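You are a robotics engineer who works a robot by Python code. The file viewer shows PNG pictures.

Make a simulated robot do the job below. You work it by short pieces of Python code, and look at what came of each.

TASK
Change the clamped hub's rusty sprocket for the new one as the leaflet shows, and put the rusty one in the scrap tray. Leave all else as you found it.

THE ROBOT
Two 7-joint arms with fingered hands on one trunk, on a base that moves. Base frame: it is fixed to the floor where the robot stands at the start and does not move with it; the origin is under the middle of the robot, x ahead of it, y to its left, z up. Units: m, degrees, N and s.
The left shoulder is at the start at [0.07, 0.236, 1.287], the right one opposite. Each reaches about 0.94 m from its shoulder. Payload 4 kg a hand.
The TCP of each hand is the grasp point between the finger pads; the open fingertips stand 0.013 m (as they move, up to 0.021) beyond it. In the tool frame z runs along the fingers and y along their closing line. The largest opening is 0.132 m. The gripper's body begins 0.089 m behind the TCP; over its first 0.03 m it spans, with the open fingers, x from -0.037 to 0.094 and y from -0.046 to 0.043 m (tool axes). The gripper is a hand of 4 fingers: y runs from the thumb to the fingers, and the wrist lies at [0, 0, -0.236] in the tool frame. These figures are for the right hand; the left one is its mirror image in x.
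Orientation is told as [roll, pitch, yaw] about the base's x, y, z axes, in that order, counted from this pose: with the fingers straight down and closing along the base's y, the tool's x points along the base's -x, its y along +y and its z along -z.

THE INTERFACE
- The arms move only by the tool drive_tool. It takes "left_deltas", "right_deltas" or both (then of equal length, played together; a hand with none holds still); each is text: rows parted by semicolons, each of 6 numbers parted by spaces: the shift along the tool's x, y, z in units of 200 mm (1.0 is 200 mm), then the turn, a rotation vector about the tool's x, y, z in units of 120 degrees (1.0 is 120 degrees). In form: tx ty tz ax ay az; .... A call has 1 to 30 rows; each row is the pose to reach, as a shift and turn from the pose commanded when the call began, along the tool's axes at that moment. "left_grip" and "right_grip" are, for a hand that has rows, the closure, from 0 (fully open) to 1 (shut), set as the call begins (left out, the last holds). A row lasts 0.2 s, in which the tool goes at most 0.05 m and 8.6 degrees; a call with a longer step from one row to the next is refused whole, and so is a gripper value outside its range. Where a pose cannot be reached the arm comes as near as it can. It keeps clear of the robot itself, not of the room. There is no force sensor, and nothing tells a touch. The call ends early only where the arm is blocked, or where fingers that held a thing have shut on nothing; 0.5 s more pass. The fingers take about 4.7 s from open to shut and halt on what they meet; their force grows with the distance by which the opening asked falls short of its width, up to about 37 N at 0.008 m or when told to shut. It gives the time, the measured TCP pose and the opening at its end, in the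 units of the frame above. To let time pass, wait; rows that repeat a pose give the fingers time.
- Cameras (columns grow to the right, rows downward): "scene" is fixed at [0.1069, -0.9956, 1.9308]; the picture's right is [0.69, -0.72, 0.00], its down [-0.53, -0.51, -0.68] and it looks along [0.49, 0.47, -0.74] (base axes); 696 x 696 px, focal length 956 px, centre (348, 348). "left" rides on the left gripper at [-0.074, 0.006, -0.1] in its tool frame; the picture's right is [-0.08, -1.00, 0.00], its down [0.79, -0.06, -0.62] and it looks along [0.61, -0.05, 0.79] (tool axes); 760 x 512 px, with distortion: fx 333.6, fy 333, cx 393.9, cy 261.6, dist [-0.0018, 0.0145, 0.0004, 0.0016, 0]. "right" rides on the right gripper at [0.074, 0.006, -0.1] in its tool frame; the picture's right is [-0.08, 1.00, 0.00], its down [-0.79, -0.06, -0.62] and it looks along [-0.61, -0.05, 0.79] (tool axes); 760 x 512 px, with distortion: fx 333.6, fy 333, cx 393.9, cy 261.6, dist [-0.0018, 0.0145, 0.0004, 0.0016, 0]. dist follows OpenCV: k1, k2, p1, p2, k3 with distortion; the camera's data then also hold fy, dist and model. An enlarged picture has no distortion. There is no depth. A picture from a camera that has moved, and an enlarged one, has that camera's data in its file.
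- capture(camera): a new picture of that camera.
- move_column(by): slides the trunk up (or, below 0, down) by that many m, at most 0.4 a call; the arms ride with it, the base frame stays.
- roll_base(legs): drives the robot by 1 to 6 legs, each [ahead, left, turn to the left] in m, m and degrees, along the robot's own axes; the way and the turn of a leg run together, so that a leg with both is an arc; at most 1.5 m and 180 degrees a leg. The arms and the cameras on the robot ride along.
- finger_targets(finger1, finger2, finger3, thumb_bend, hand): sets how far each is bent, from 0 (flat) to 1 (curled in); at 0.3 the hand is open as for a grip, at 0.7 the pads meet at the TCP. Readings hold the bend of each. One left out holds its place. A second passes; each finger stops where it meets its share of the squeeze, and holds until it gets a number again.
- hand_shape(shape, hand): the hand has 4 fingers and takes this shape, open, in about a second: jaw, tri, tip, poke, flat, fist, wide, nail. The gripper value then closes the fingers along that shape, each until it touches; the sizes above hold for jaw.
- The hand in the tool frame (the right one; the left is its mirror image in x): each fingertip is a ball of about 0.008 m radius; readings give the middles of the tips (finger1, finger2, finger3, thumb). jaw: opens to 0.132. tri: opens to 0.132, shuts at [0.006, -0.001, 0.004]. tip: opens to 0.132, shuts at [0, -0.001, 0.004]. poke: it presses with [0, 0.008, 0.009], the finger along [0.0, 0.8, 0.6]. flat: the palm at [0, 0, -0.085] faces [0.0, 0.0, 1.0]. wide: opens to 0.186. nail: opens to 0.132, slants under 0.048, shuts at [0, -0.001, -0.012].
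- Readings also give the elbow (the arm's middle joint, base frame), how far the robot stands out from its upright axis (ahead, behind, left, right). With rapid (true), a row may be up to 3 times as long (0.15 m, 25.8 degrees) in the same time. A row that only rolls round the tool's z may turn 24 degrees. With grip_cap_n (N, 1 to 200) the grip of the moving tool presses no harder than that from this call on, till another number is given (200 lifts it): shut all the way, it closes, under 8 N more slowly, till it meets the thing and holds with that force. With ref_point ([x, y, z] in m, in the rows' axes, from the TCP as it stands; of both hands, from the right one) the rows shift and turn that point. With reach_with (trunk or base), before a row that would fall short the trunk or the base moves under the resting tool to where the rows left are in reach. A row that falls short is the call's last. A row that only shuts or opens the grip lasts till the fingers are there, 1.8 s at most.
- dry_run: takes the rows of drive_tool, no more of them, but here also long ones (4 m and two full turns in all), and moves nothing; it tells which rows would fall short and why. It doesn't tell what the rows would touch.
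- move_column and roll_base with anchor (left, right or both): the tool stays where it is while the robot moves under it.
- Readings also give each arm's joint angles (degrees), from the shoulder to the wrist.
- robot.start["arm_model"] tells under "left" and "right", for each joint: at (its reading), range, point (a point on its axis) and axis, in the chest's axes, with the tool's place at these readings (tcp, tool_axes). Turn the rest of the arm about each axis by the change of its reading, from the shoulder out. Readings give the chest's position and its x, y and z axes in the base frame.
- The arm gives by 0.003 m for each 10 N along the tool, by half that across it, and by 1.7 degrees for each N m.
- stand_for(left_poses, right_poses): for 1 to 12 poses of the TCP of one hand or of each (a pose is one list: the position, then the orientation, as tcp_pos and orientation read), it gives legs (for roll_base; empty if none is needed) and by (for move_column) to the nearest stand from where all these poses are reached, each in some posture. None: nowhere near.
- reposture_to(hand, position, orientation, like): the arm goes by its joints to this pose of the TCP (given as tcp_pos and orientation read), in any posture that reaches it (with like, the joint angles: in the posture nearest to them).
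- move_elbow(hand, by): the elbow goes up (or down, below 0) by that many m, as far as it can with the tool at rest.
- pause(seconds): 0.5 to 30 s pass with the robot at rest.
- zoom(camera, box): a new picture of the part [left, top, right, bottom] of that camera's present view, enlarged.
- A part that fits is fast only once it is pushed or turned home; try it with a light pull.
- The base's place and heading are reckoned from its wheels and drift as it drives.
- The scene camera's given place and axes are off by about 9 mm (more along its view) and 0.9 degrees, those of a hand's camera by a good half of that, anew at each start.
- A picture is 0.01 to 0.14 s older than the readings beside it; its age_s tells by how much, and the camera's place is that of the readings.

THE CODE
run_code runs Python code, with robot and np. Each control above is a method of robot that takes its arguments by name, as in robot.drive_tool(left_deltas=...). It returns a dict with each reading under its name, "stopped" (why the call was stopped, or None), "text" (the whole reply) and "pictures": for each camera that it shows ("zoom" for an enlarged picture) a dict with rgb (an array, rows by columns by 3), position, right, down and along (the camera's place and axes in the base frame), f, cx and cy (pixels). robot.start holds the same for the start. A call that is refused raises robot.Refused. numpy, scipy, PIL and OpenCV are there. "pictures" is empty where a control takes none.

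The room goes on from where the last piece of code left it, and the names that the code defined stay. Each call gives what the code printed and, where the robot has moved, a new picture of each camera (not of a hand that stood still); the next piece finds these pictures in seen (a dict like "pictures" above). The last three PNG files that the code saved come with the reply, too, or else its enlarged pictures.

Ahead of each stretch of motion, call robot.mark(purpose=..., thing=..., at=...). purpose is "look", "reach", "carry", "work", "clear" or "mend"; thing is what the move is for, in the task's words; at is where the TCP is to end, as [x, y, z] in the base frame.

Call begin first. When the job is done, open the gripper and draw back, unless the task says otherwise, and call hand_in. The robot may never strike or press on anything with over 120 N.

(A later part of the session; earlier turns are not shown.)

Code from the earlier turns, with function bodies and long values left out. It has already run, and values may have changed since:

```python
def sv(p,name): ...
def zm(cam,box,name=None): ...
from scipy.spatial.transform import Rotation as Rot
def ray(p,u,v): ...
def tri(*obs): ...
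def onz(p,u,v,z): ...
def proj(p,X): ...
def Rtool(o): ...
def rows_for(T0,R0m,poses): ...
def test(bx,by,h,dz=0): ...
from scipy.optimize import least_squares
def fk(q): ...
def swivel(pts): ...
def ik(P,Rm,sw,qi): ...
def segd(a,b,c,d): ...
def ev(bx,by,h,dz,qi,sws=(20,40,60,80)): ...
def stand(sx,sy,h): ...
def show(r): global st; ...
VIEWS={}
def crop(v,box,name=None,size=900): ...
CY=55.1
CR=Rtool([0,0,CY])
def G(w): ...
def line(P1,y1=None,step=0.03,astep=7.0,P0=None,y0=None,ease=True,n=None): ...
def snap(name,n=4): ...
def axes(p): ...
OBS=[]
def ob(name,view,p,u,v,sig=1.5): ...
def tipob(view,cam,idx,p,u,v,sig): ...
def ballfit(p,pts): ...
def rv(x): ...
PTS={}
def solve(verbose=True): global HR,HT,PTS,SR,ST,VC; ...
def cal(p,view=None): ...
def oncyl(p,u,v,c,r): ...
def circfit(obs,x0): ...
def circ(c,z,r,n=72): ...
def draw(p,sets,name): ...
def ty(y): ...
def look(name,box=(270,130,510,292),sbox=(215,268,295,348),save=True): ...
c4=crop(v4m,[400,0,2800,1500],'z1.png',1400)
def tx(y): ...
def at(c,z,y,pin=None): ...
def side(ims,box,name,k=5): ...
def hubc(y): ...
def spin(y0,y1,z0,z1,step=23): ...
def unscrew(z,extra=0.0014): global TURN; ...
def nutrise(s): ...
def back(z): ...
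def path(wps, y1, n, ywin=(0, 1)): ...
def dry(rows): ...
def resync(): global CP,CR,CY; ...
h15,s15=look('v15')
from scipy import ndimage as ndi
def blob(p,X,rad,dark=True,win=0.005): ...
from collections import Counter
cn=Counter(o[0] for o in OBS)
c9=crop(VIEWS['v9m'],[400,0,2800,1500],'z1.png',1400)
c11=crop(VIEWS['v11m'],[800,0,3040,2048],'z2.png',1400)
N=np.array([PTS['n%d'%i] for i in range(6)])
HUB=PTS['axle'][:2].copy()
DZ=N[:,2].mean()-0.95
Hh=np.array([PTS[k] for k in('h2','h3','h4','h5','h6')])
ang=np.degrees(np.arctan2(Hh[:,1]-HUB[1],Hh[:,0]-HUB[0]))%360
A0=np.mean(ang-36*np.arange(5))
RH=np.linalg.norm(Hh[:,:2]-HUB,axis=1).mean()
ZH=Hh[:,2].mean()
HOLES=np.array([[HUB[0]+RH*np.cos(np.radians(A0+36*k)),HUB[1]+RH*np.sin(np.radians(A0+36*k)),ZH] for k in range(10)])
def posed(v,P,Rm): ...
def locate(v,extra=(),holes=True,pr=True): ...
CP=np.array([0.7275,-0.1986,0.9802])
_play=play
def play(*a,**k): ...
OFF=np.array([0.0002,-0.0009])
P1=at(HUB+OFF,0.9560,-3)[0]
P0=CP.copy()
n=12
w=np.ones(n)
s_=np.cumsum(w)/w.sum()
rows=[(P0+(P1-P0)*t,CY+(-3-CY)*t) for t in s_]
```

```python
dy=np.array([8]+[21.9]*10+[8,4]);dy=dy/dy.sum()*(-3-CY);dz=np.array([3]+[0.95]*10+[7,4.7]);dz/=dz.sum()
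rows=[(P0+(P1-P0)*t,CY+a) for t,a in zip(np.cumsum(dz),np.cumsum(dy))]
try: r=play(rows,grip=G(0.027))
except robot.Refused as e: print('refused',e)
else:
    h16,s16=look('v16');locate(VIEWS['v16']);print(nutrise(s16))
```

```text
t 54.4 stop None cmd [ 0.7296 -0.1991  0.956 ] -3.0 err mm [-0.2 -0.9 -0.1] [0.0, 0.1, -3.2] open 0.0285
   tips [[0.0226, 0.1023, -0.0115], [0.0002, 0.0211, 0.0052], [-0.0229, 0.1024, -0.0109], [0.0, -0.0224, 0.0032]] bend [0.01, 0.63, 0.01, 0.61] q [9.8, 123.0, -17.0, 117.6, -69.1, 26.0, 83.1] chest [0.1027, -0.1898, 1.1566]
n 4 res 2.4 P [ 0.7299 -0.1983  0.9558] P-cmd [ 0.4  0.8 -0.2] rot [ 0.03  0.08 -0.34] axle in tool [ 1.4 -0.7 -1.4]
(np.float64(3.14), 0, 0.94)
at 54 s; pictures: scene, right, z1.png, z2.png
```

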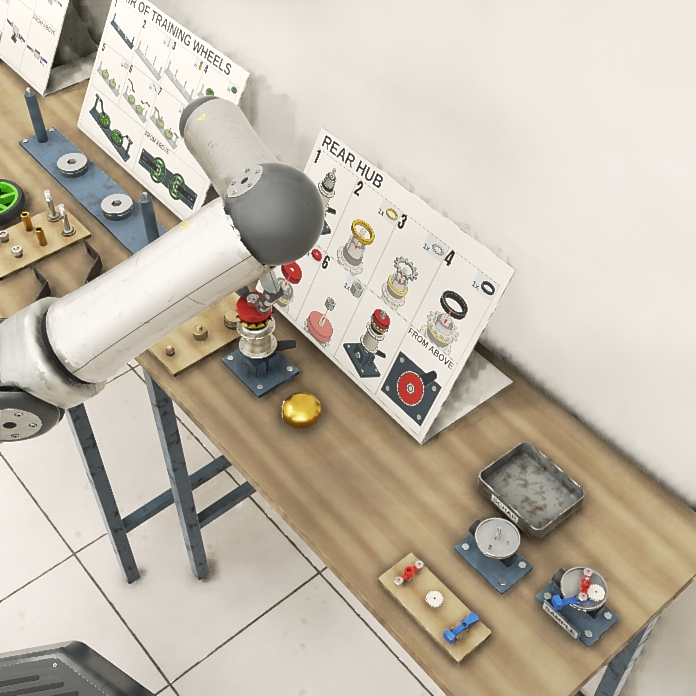

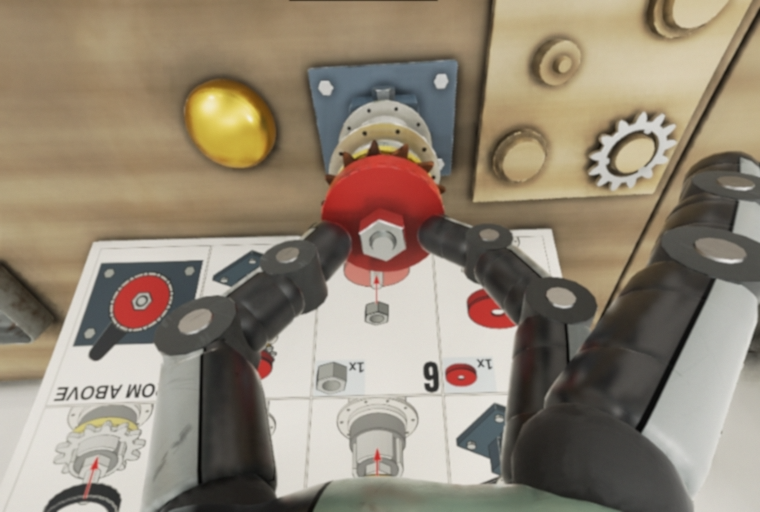

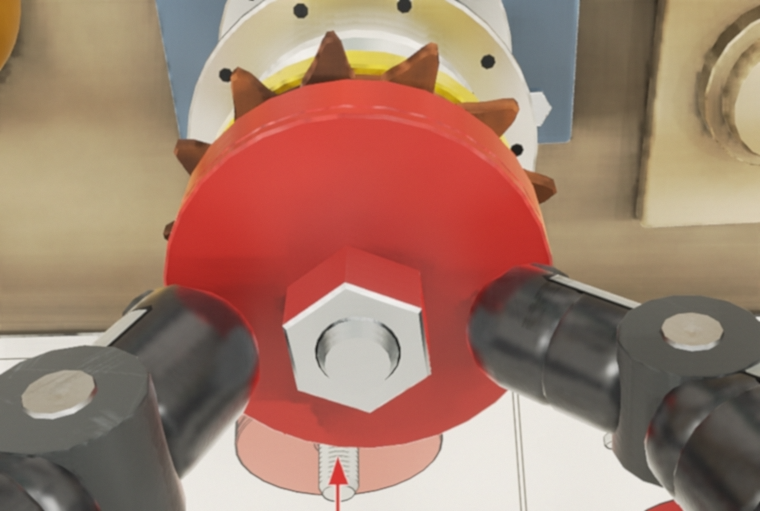

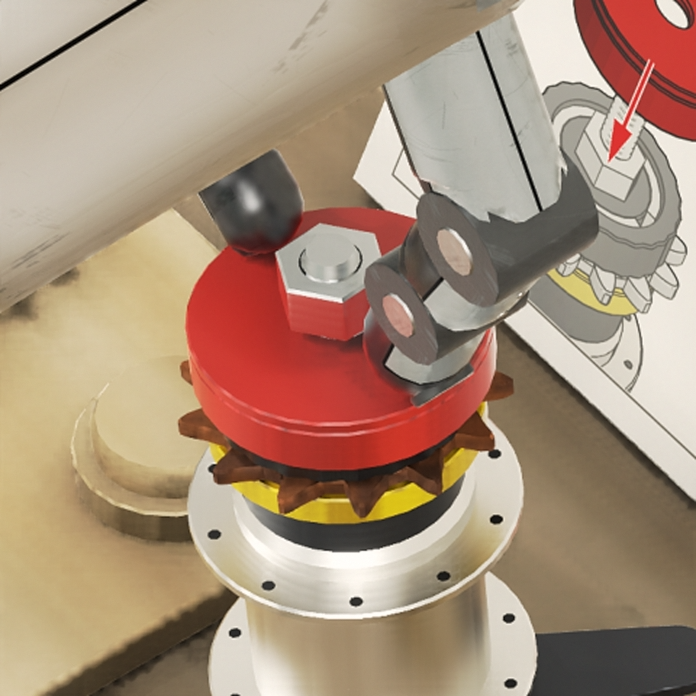

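```python
Cn=HUB+OFF+[-0.0003,0]
robot.mark(purpose='work',thing='axle nut, turned off the axle',at=list(at(Cn,0.976,60)[0]))
rows=[at(Cn,0.956,-5.5)]*4+[at(Cn,0.956+d/1000,y) for d,y in ((0,2),(0.1,10),(0.4,18),(1,26),(1.8,34),(2.6,42),(3.4,48))]
r=play(rows,grip=1.0,cap=15)
h17,s17=look('v17');locate(VIEWS['v17']);print(nutrise(s17))
```

```text
t 57.1 stop None cmd [ 0.7284 -0.1987  0.9594] 48 err mm [ 3.2  4.7 -0.5] [0.1, -0.7, 48.3] open 0.0136
   tips [[0.0228, 0.0789, 0.0036], [0.0005, 0.0116, 0.0033], [-0.0226, 0.0851, 0.0005], [-0.0001, -0.0142, 0.0015]] bend [0.27, 0.69, 0.19, 0.66] q [8.4, 127.6, -19.3, 118.5, -62.5, 27.8, 33.4] chest [0.105, -0.1896, 1.1568]
n 1 res 0.2 P [ 0.7314 -0.1941  0.9588] P-cmd [ 3.1  4.6 -0.6] rot [ 0.59 -0.39  0.3 ] axle in tool [ 5.5 -1.   1.6]
(np.float64(2.92), 7, 0.86)
at 57 s; pictures: scene, right, z1.png, z2.png
```

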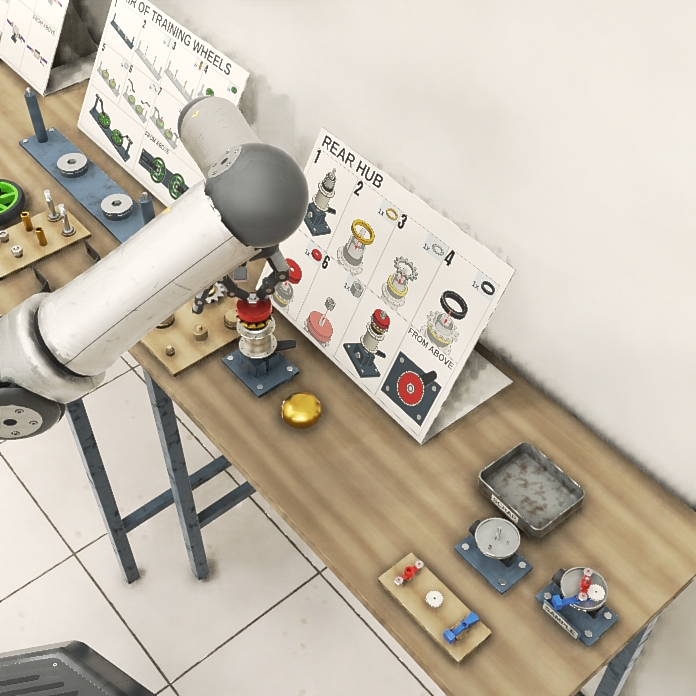

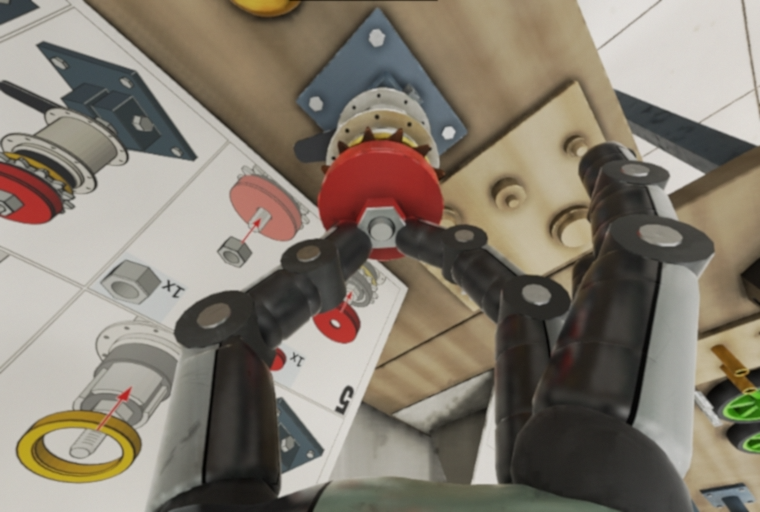

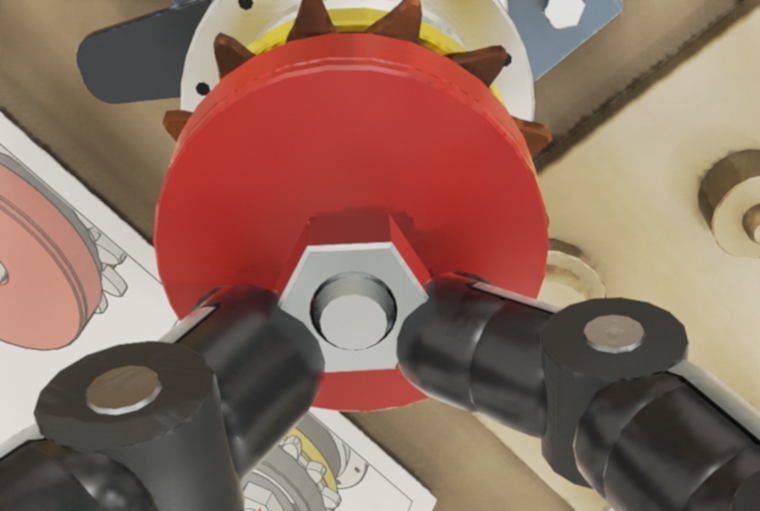

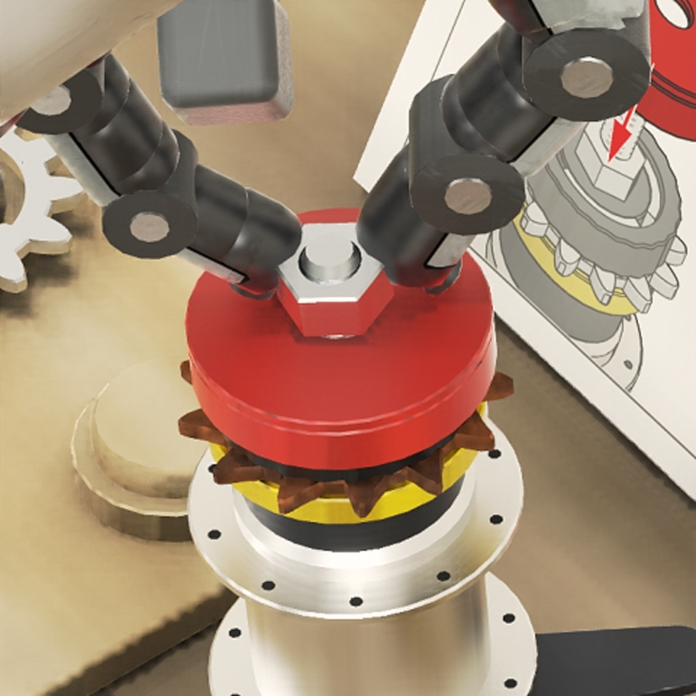

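```python
side([s15,s17],(270,200,400,360),'z3.png')
z=zm('right',[345,195,425,255],'z1.png')
def recal(s):
    q=dict(s);q.update(position=ST,right=SR[:,0],down=SR[:,1],along=SR[:,2]);return q
q=locate(VIEWS['v17'])
for nm,qq,pts in (('17',q,[(306,246),(391,241),(321,372),(404,368)]),('16',locate(VIEWS['v16']),[(345,282),(421,309),(431,374),(369,413),(297,390),(282,326)])):
    V=np.array([onz(qq,u,v,0.9548) for u,v in pts]);c=V.mean(0);print(nm,c,np.degrees(np.arctan2((V-c)[:,1],(V-c)[:,0]))%60,np.linalg.norm(V-c,axis=1))
```

```text
n 1 res 0.2 P [ 0.7314 -0.1941  0.9588] P-cmd [ 3.1  4.6 -0.6] rot [ 0.59 -0.39  0.3 ] axle in tool [ 5.5 -1.   1.6]
n 4 res 2.4 P [ 0.7299 -0.1983  0.9558] P-cmd [ 0.4  0.8 -0.2] rot [ 0.03  0.08 -0.34] axle in tool [ 1.4 -0.7 -1.4]
17 [ 0.7282 -0.1986  0.9548] [15.9147 19.1567 17.4123 17.356 ] [0.0106 0.0104 0.0106 0.0108]
16 [ 0.7284 -0.1989  0.9548] [59.4079 59.723   0.206  59.4046 59.5764 59.8695] [0.0098 0.0097 0.0098 0.0098 0.0098 0.0097]
at 57 s; pictures: z3.png, z1.png
```

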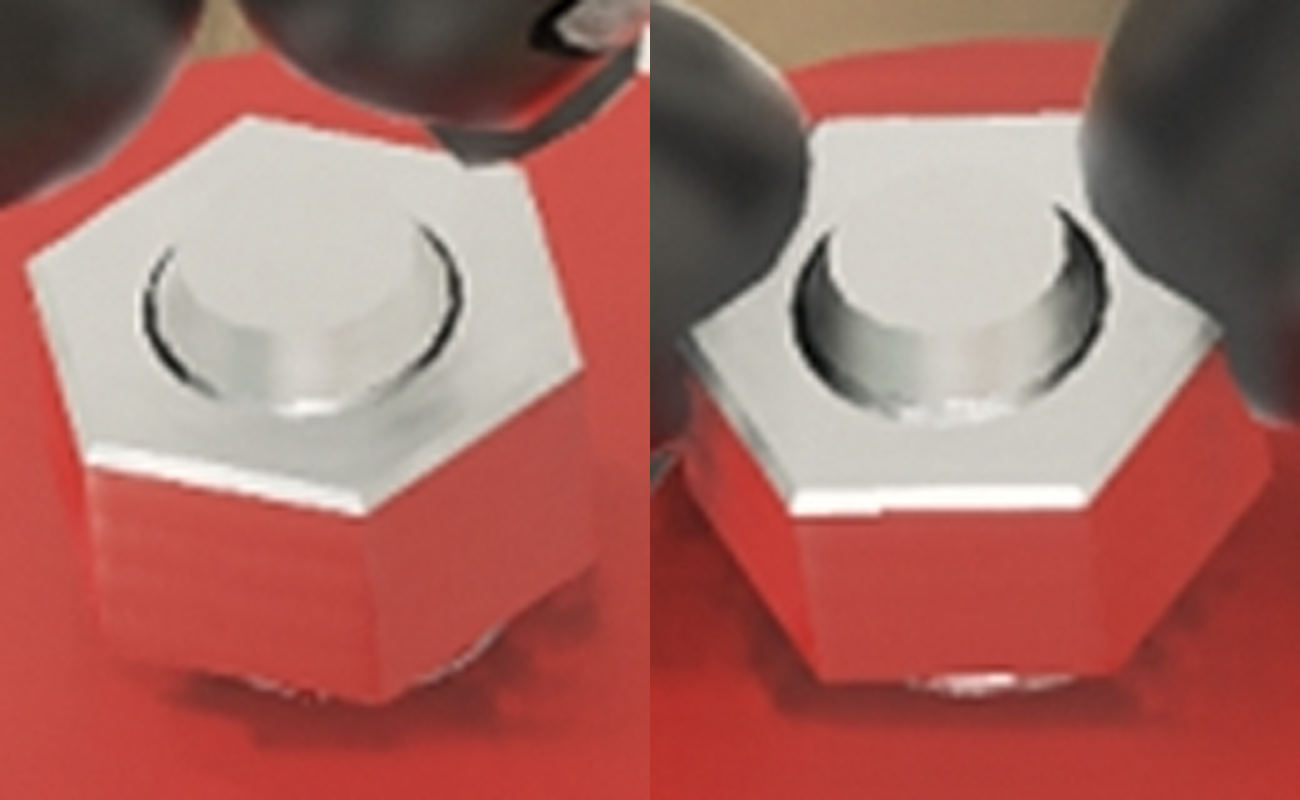

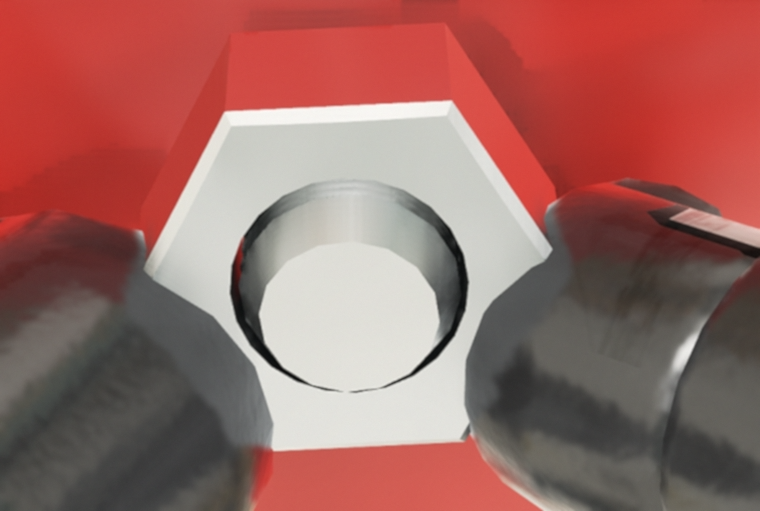

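```python
robot.mark(purpose='mend',thing='axle nut, gripped anew after it slipped',at=list(at(Cn,0.9565,17.4)[0]))
rows=[at(Cn,0.9594,48)]*2+[at(Cn,z,y) for z,y in ((0.959,41),(0.958,33),(0.957,25),(0.9563,17.4))]
r=play(rows,grip=G(0.026))
h18,s18=look('v18');q=locate(VIEWS['v18']);print(nutrise(s18))
side([s17,s18],(270,200,400,360),'z3.png')
```

```text
t 59.6 stop None cmd [ 0.729  -0.1988  0.9563] 17.4 err mm [-0.2 -0.2 -0.1] [-0.2, 0.0, 16.9] open 0.0252
   tips [[0.023, 0.1035, -0.0124], [-0.0003, 0.0206, 0.0056], [-0.0233, 0.1021, -0.0125], [-0.0004, -0.0219, 0.0043]] bend [0.0, 0.62, 0.01, 0.63] q [8.9, 125.2, -18.0, 118.3, -66.3, 26.8, 63.8] chest [0.1031, -0.1907, 1.1556]
n 4 res 0.8 P [ 0.7289 -0.1985  0.9565] P-cmd [-0.1  0.4  0.2] rot [-0.18 -0.06 -0.54] axle in tool [ 0.4 -0.4 -0.7]
(np.float64(3.35), -4, 0.9)
at 60 s; pictures: scene, right, z1.png, z2.png, z3.png
```

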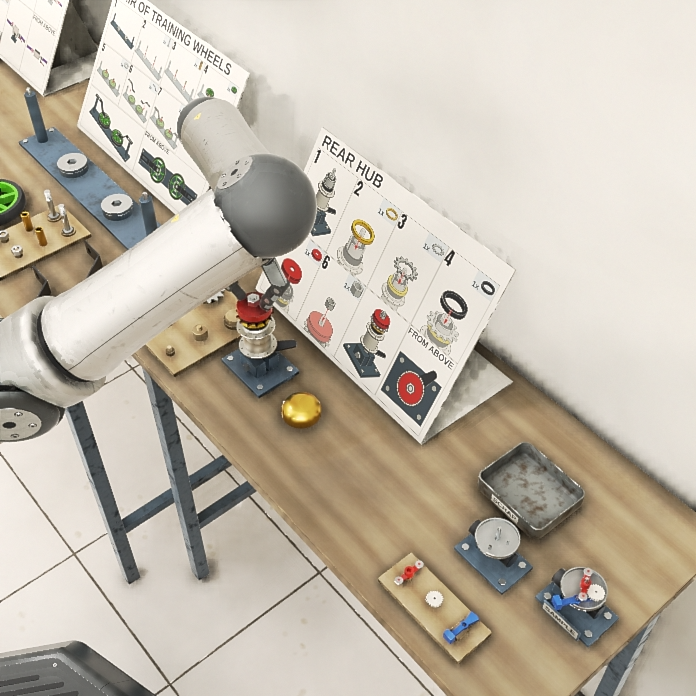

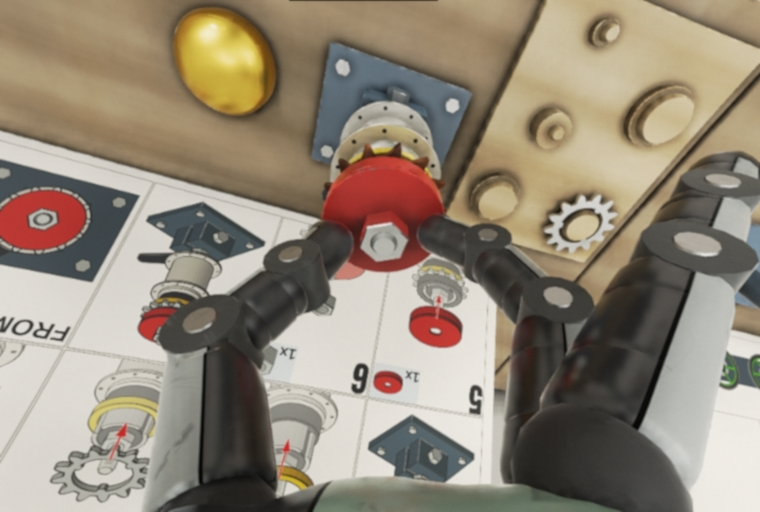

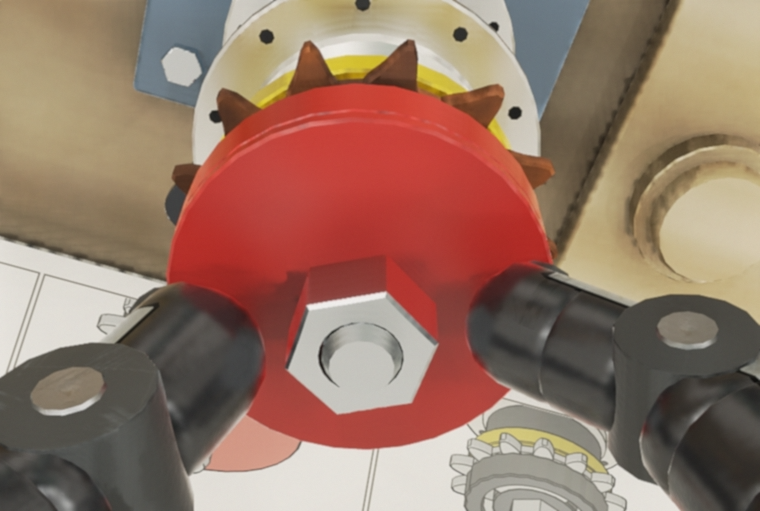

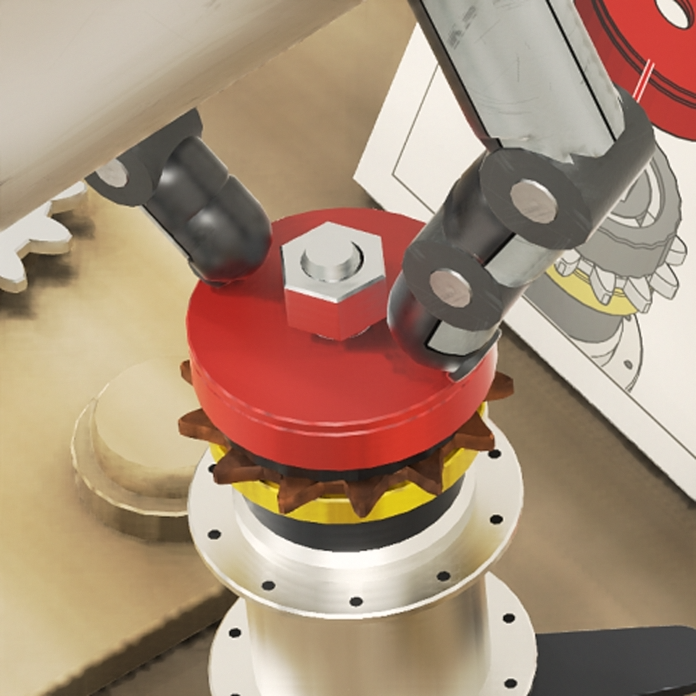

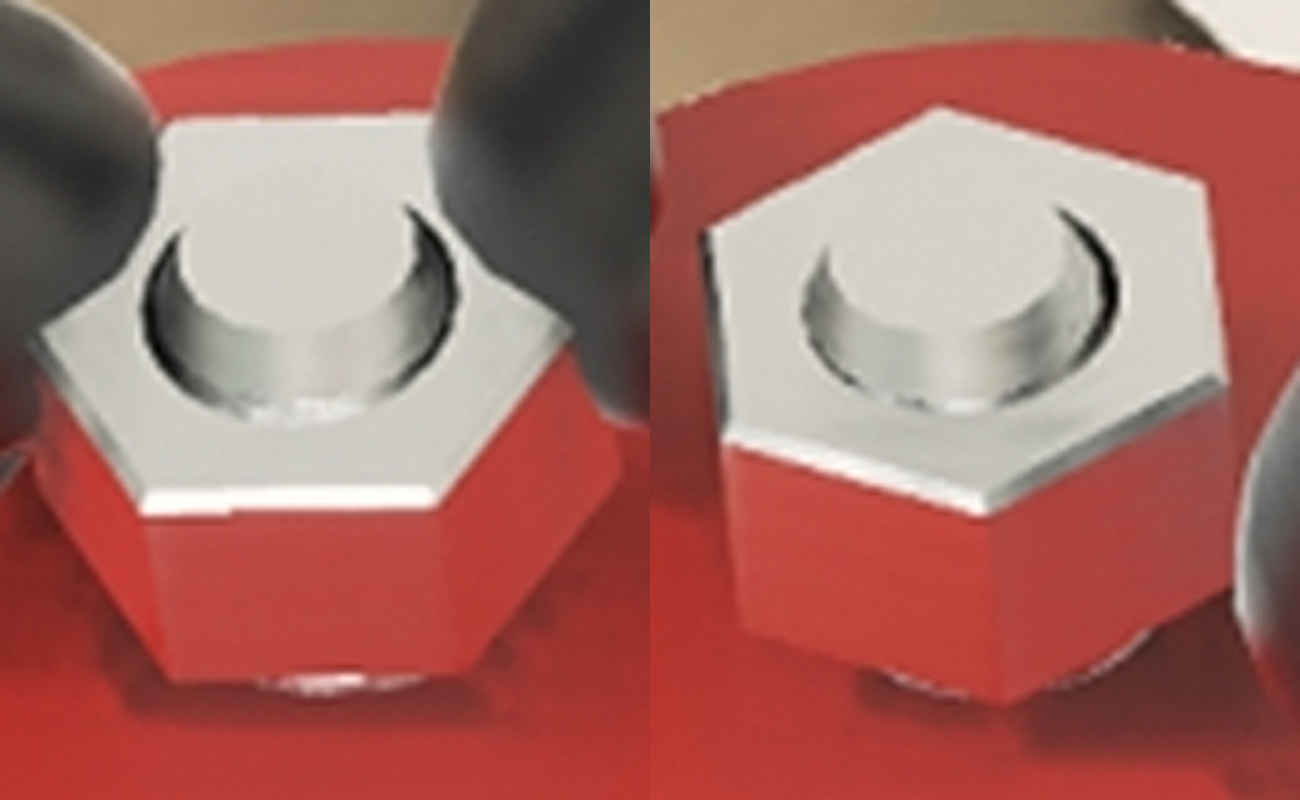

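```python
def hexfit(obs,x0):
    # obs: (cam,u,v,top?) ; x: cx,cy,ztop,yaw,tiltx,tilty
    def pts(x,top):
        a=np.radians(x[3]+60*np.arange(6));L=np.c_[0.0098*np.cos(a),0.0098*np.sin(a),np.full(6,-0.0004 if top else -0.009)]
        return L@rv([x[4],x[5],0]).T+np.r_[HUB,0.95+DZ]+x[:3]/1000
    def f(x):
        out=[]
        for p,u,v,top in obs:
            d=proj(p,pts(x,top))-[u,v];out+=list(d[np.argmin((d**2).sum(1))])
        return out
    s=least_squares(f,x0);return s.x.round(2),np.abs(s.fun).max().round(1)
S_=recal(s18)
def sp(u,v,right=False): return (S_,270+((u-650 if right else u)+.5)/5-.5,200+(v+.5)/5-.5)
o18=[(q,u,v,1) for u,v in [(307,304),(386,292),(438,344),(413,402),(337,414),(286,367)]]+[(q,385,255,0),(q,309,266,0)]+[(*sp(u,v,1),1) for u,v in [(940,106),(1205,183),(1226,385),(988,516),(726,442),(699,231)]]+[(*sp(1004,706,1),0),(*sp(742,632,1),0)]
print('now',hexfit(o18,[0,0,3,-5,0,0]))
q16=locate(VIEWS['v16'],pr=False)
o16=[(q16,u,v,1) for u,v in [(345,282),(421,309),(431,374),(369,413),(297,390),(282,326)]]+[(*sp(u,v),1) for u,v in [(247,116),(522,168),(583,363),(363,515),(87,462),(26,262)]]+[(*sp(383,703),0)]
print('before',hexfit(o16,[0,0,3,0,0,0]))
q13=locate(VIEWS['v13'],pr=False)
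o13=[(q13,u,v,1) for u,v in [(352,285),(367,416)]]+[(q13,352,250,0)]+[(*sp(u,v),1) for u,v in [(242,58),(346,456)]]+[(*sp(355,650),0),(*sp(80,590),0),(*sp(579,508),0)]
print('raised',hexfit(o13,[0,0,5,0,0,0]))
```

```text
now (array([ 0.19, -0.02,  3.52, -6.93,  0.03,  0.27]), np.float64(1.9))
before (array([-0.19,  0.03,  3.61, -0.23, -0.13, -0.17]), np.float64(1.1))
raised (array([ 0.26,  0.69,  5.45, -1.64,  0.25,  1.99]), np.float64(1.5))
at 60 s; pictures: none, as the robot has not moved
```

```python
PIN=np.array([0.0002,-0.0011])
Cn=HUB+[0.0002,-0.0010]
rows=[at(Cn,0.9563,y) for y in (24,32,40,48,53)]
r=play(rows,quiet=True)
h19,s19=look('v19',save=False);q=locate(VIEWS['v19'])
e=(q['Rm'].T@(PTS['axle']-q['P']))[:2]-PIN;print('miss',e*1000)
if np.abs(e).max()<0.0007:
    r=play([at(Cn,0.9563,53)],grip=1.0,cap=15)
    h20,s20=look('v20');q=locate(VIEWS['v20'])
    side([s19,s20],(270,200,400,360),'z3.png')
else: sv(h19,'z1.png');sv(s19,'z2.png')
```

```text
t 61.1 stop None cmd [ 0.728  -0.1991  0.9563] 53 err mm [ 0.5 -0.2 -0.1] [0.0, 0.0, 52.6] open 0.0267
n 3 res 1.5 P [ 0.7282 -0.1982  0.9563] P-cmd [ 0.2  0.9 -0. ] rot [ 0.01  0.01 -0.45] axle in tool [ 0.3 -0.7 -0.9]
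miss [0.1229 0.3616]
t 62.6 stop None cmd [ 0.728  -0.1991  0.9563] 53 err mm [-0.2 -0.9  0.1] [0.0, -0.1, 52.7] open 0.0152
   tips [[0.0232, 0.095, -0.0048], [0.0003, 0.0126, 0.0044], [-0.0226, 0.0952, -0.0057], [-0.0006, -0.015, 0.0028]] bend [0.09, 0.67, 0.09, 0.65] q [7.8, 127.9, -19.5, 118.8, -62.3, 27.9, 28.9] chest [0.1034, -0.1907, 1.1555]
n 4 res 2.2 P [ 0.7283 -0.1985  0.9558] P-cmd [ 0.3  0.7 -0.5] rot [ 0.09 -0.06 -0.33] axle in tool [ 0.3 -0.5 -1.4]
at 63 s; pictures: scene, right, z1.png, z2.png, z3.png
```

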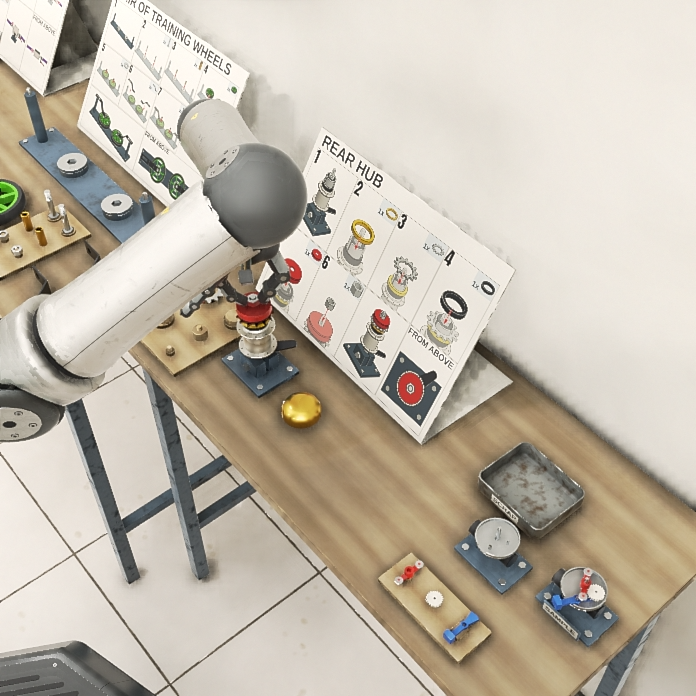

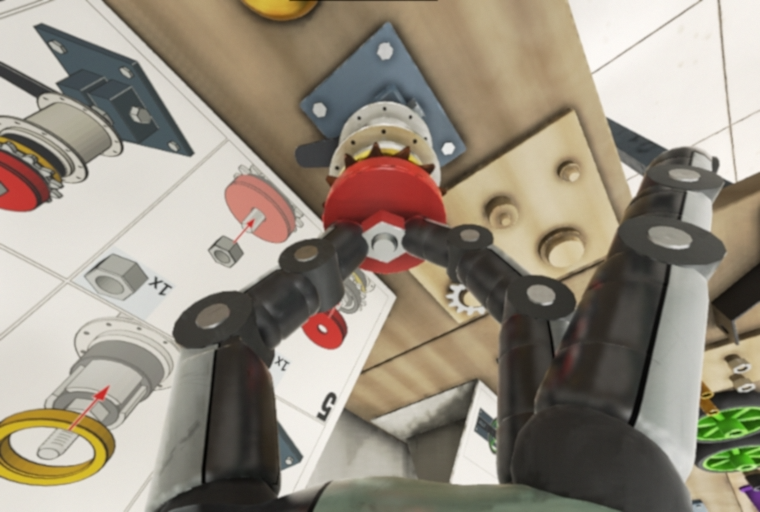

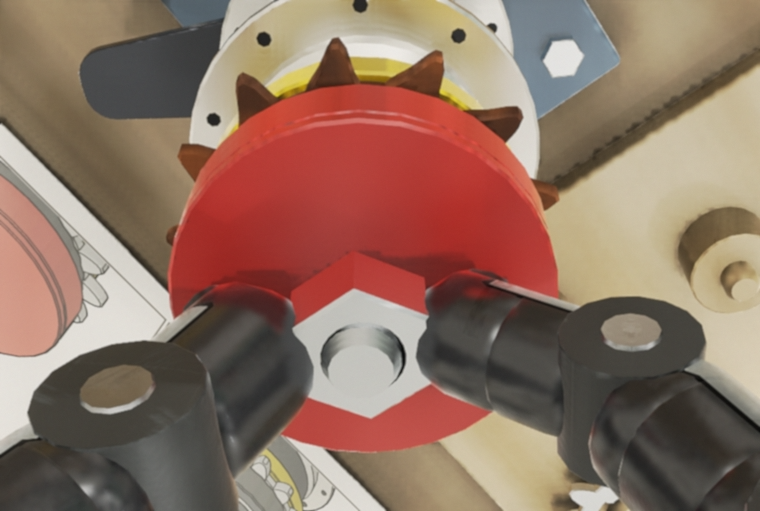

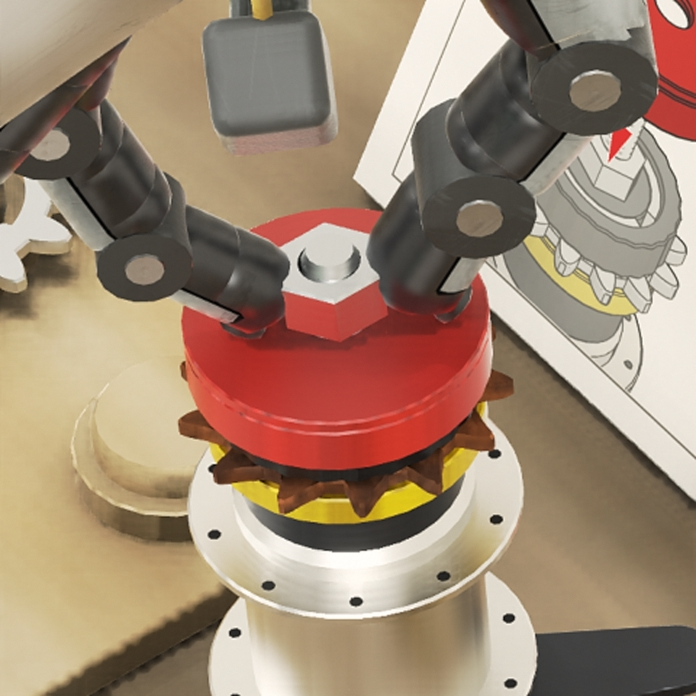

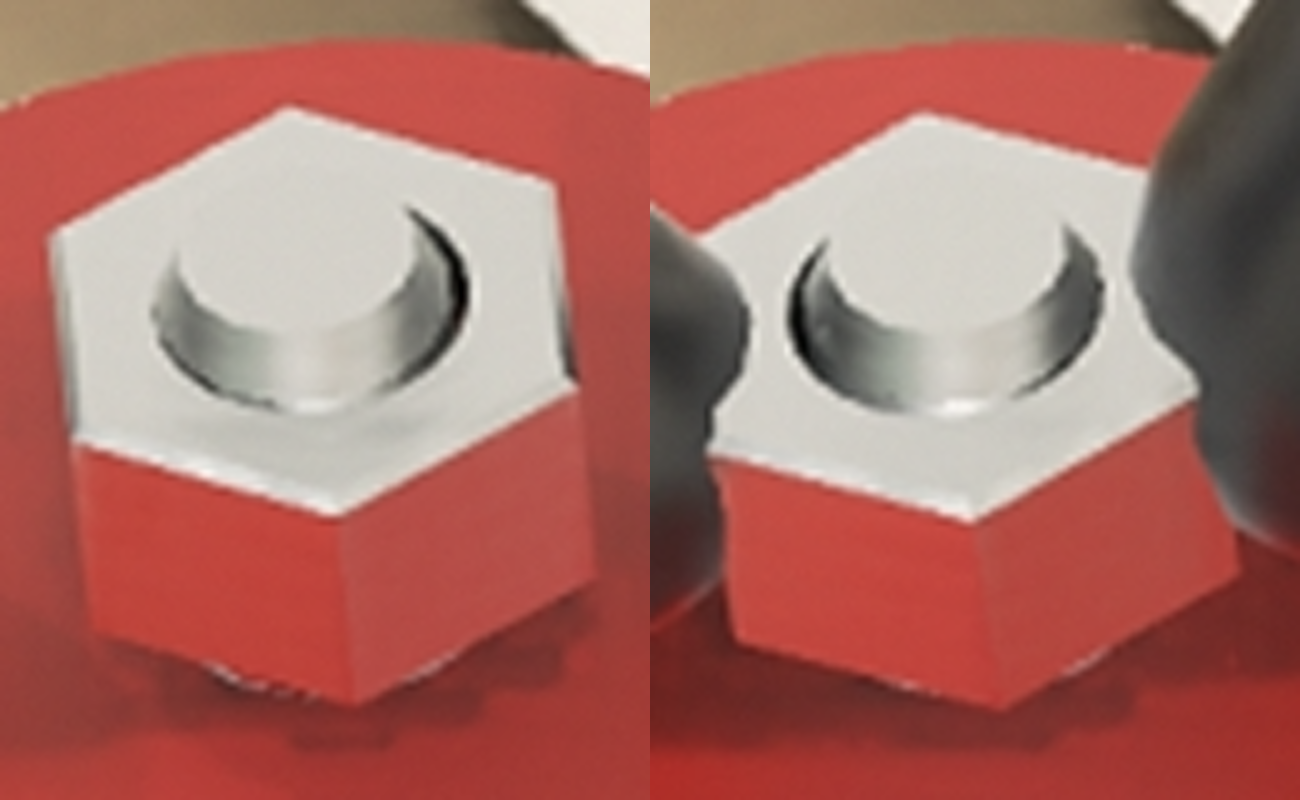

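```python
def at3(X,o,pin):
    o=[0,0,o] if np.isscalar(o) else list(o)
    return (np.array(X,float)-Rtool(o)@np.array(pin),o)
pin=np.array([0.0003,-0.0008,0.0055]);X0=CP+CR@pin
robot.mark(purpose='work',thing='axle nut, lifted off the axle',at=list(CP+[0,0,0.02]))
r=play([at3(X0+[0,0,d/1000],[a,0,53],pin) for d,a in ((0.8,1.3),(1.8,2.5),(3,2.5))])
h21,s21=look('v21');q=locate(VIEWS['v21']);print(nutrise(s21))
side([s20,s21],(270,180,400,360),'z3.png')
```

```text
t 63.7 stop None cmd [ 0.7282 -0.1993  0.9593] 53 err mm [-0.4 -0.2 -1.4] [2.4, 0.4, 52.7] open 0.0151
   tips [[0.0231, 0.0816, 0.0029], [0.0003, 0.0126, 0.0044], [-0.0232, 0.0782, 0.0039], [0.0001, -0.0158, 0.0026]] bend [0.23, 0.67, 0.27, 0.65] q [8.6, 127.5, -20.5, 117.2, -62.3, 30.4, 27.3] chest [0.1047, -0.1909, 1.1558]
n 3 res 1.3 P [ 0.7282 -0.1986  0.9578] P-cmd [ 0.   0.7 -1.5] rot [-0.37  0.17 -0.34] axle in tool [ 0.1 -0.5  0.6]
(np.float64(4.48), -4, 0.92)
at 64 s; pictures: scene, z1.png, z2.png, z3.png
```

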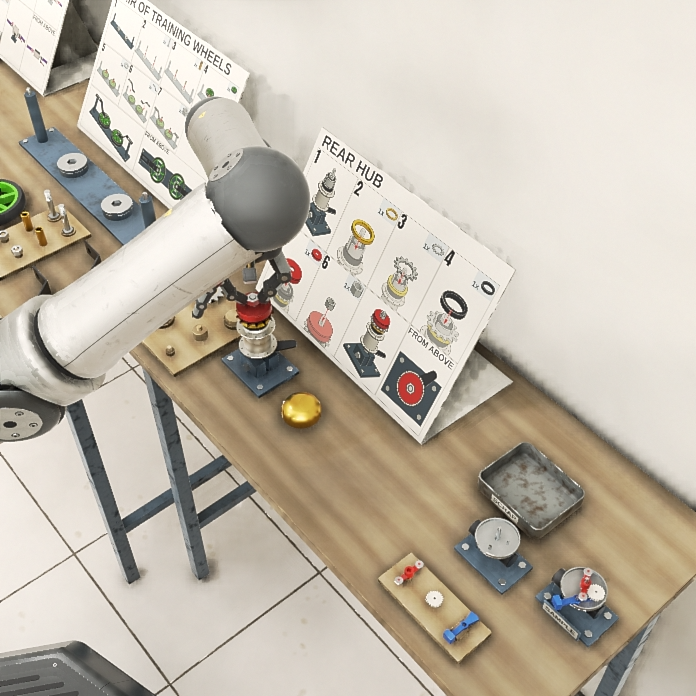

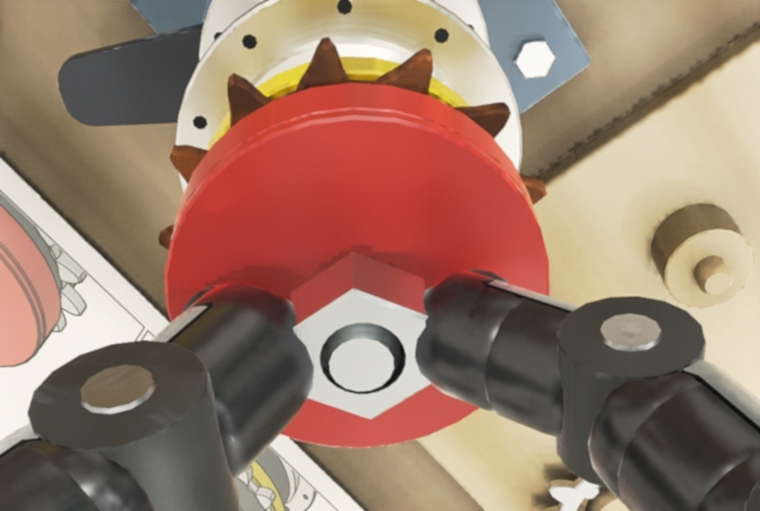

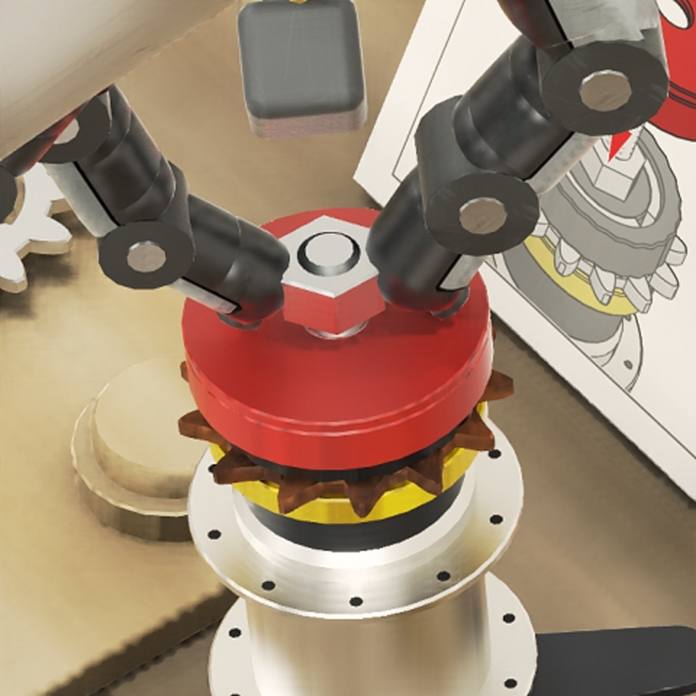

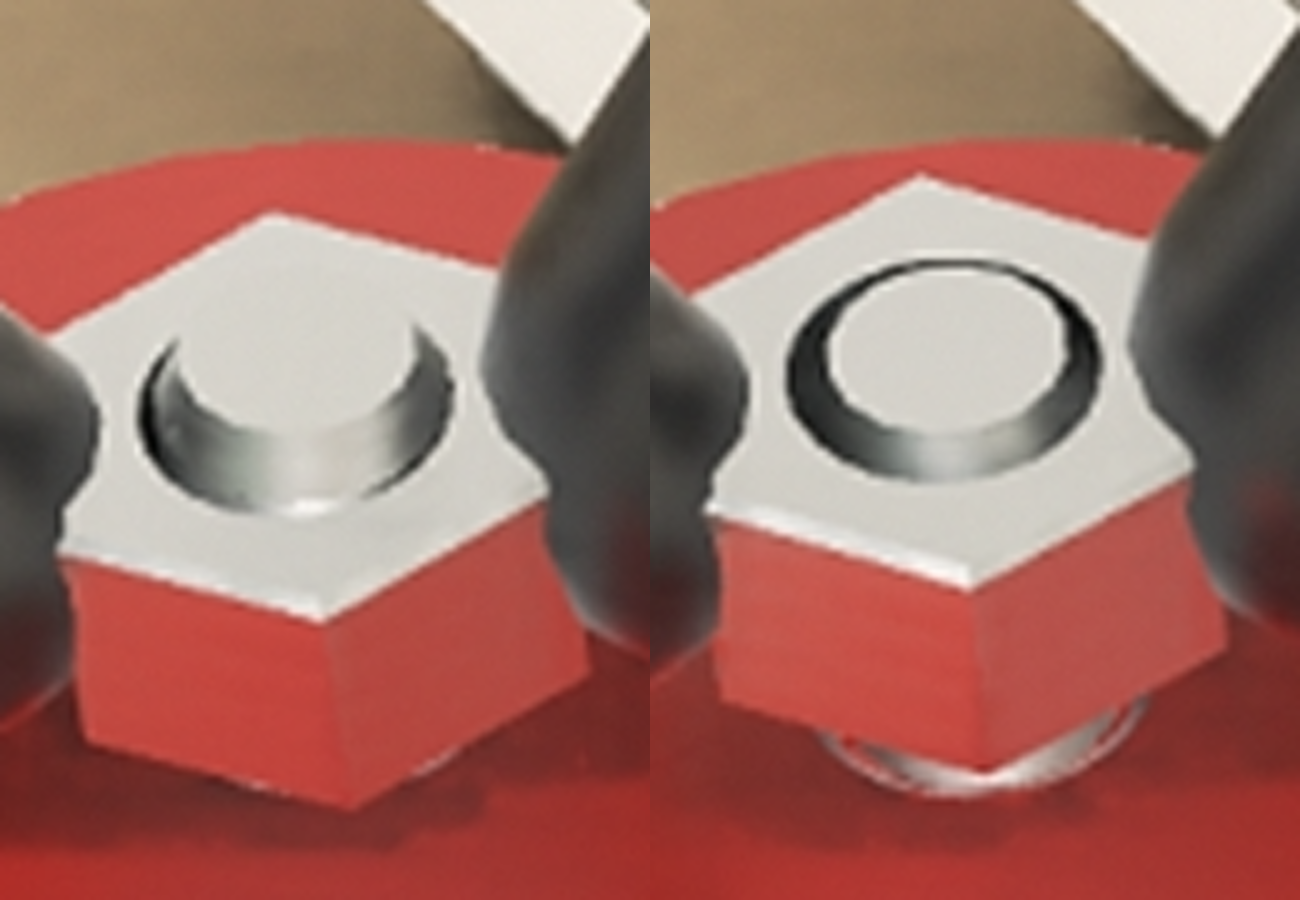

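```python
r=play([at3(X0+[0,0,d/1000],[2.5,0,53],pin) for d in (4,5,6.5)])
h22,s22=look('v22');q=locate(VIEWS['v22']);print(nutrise(s22))
side([s21,s22],(270,180,400,360),'z3.png')
```

```text
t 64.6 stop None cmd [ 0.7282 -0.1993  0.9628] 53 err mm [ 0.4 -0.3 -0.3] [2.6, 0.3, 52.8] open 0.0151
   tips [[0.0237, 0.0769, 0.0042], [0.0003, 0.0126, 0.0044], [-0.0232, 0.0782, 0.0039], [-0.0003, -0.0159, 0.0039]] bend [0.27, 0.67, 0.27, 0.65] q [8.6, 127.8, -20.2, 116.9, -62.6, 31.0, 27.0] chest [0.1043, -0.191, 1.1559]
n 3 res 1.1 P [ 0.7286 -0.199   0.9617] P-cmd [ 0.4  0.2 -1.1] rot [-0.16  0.27 -0.24] axle in tool [-0.  -0.1  4.5]
(np.float64(8.32), -4, 0.91)
at 65 s; pictures: scene, right, z1.png, z2.png, z3.png
```

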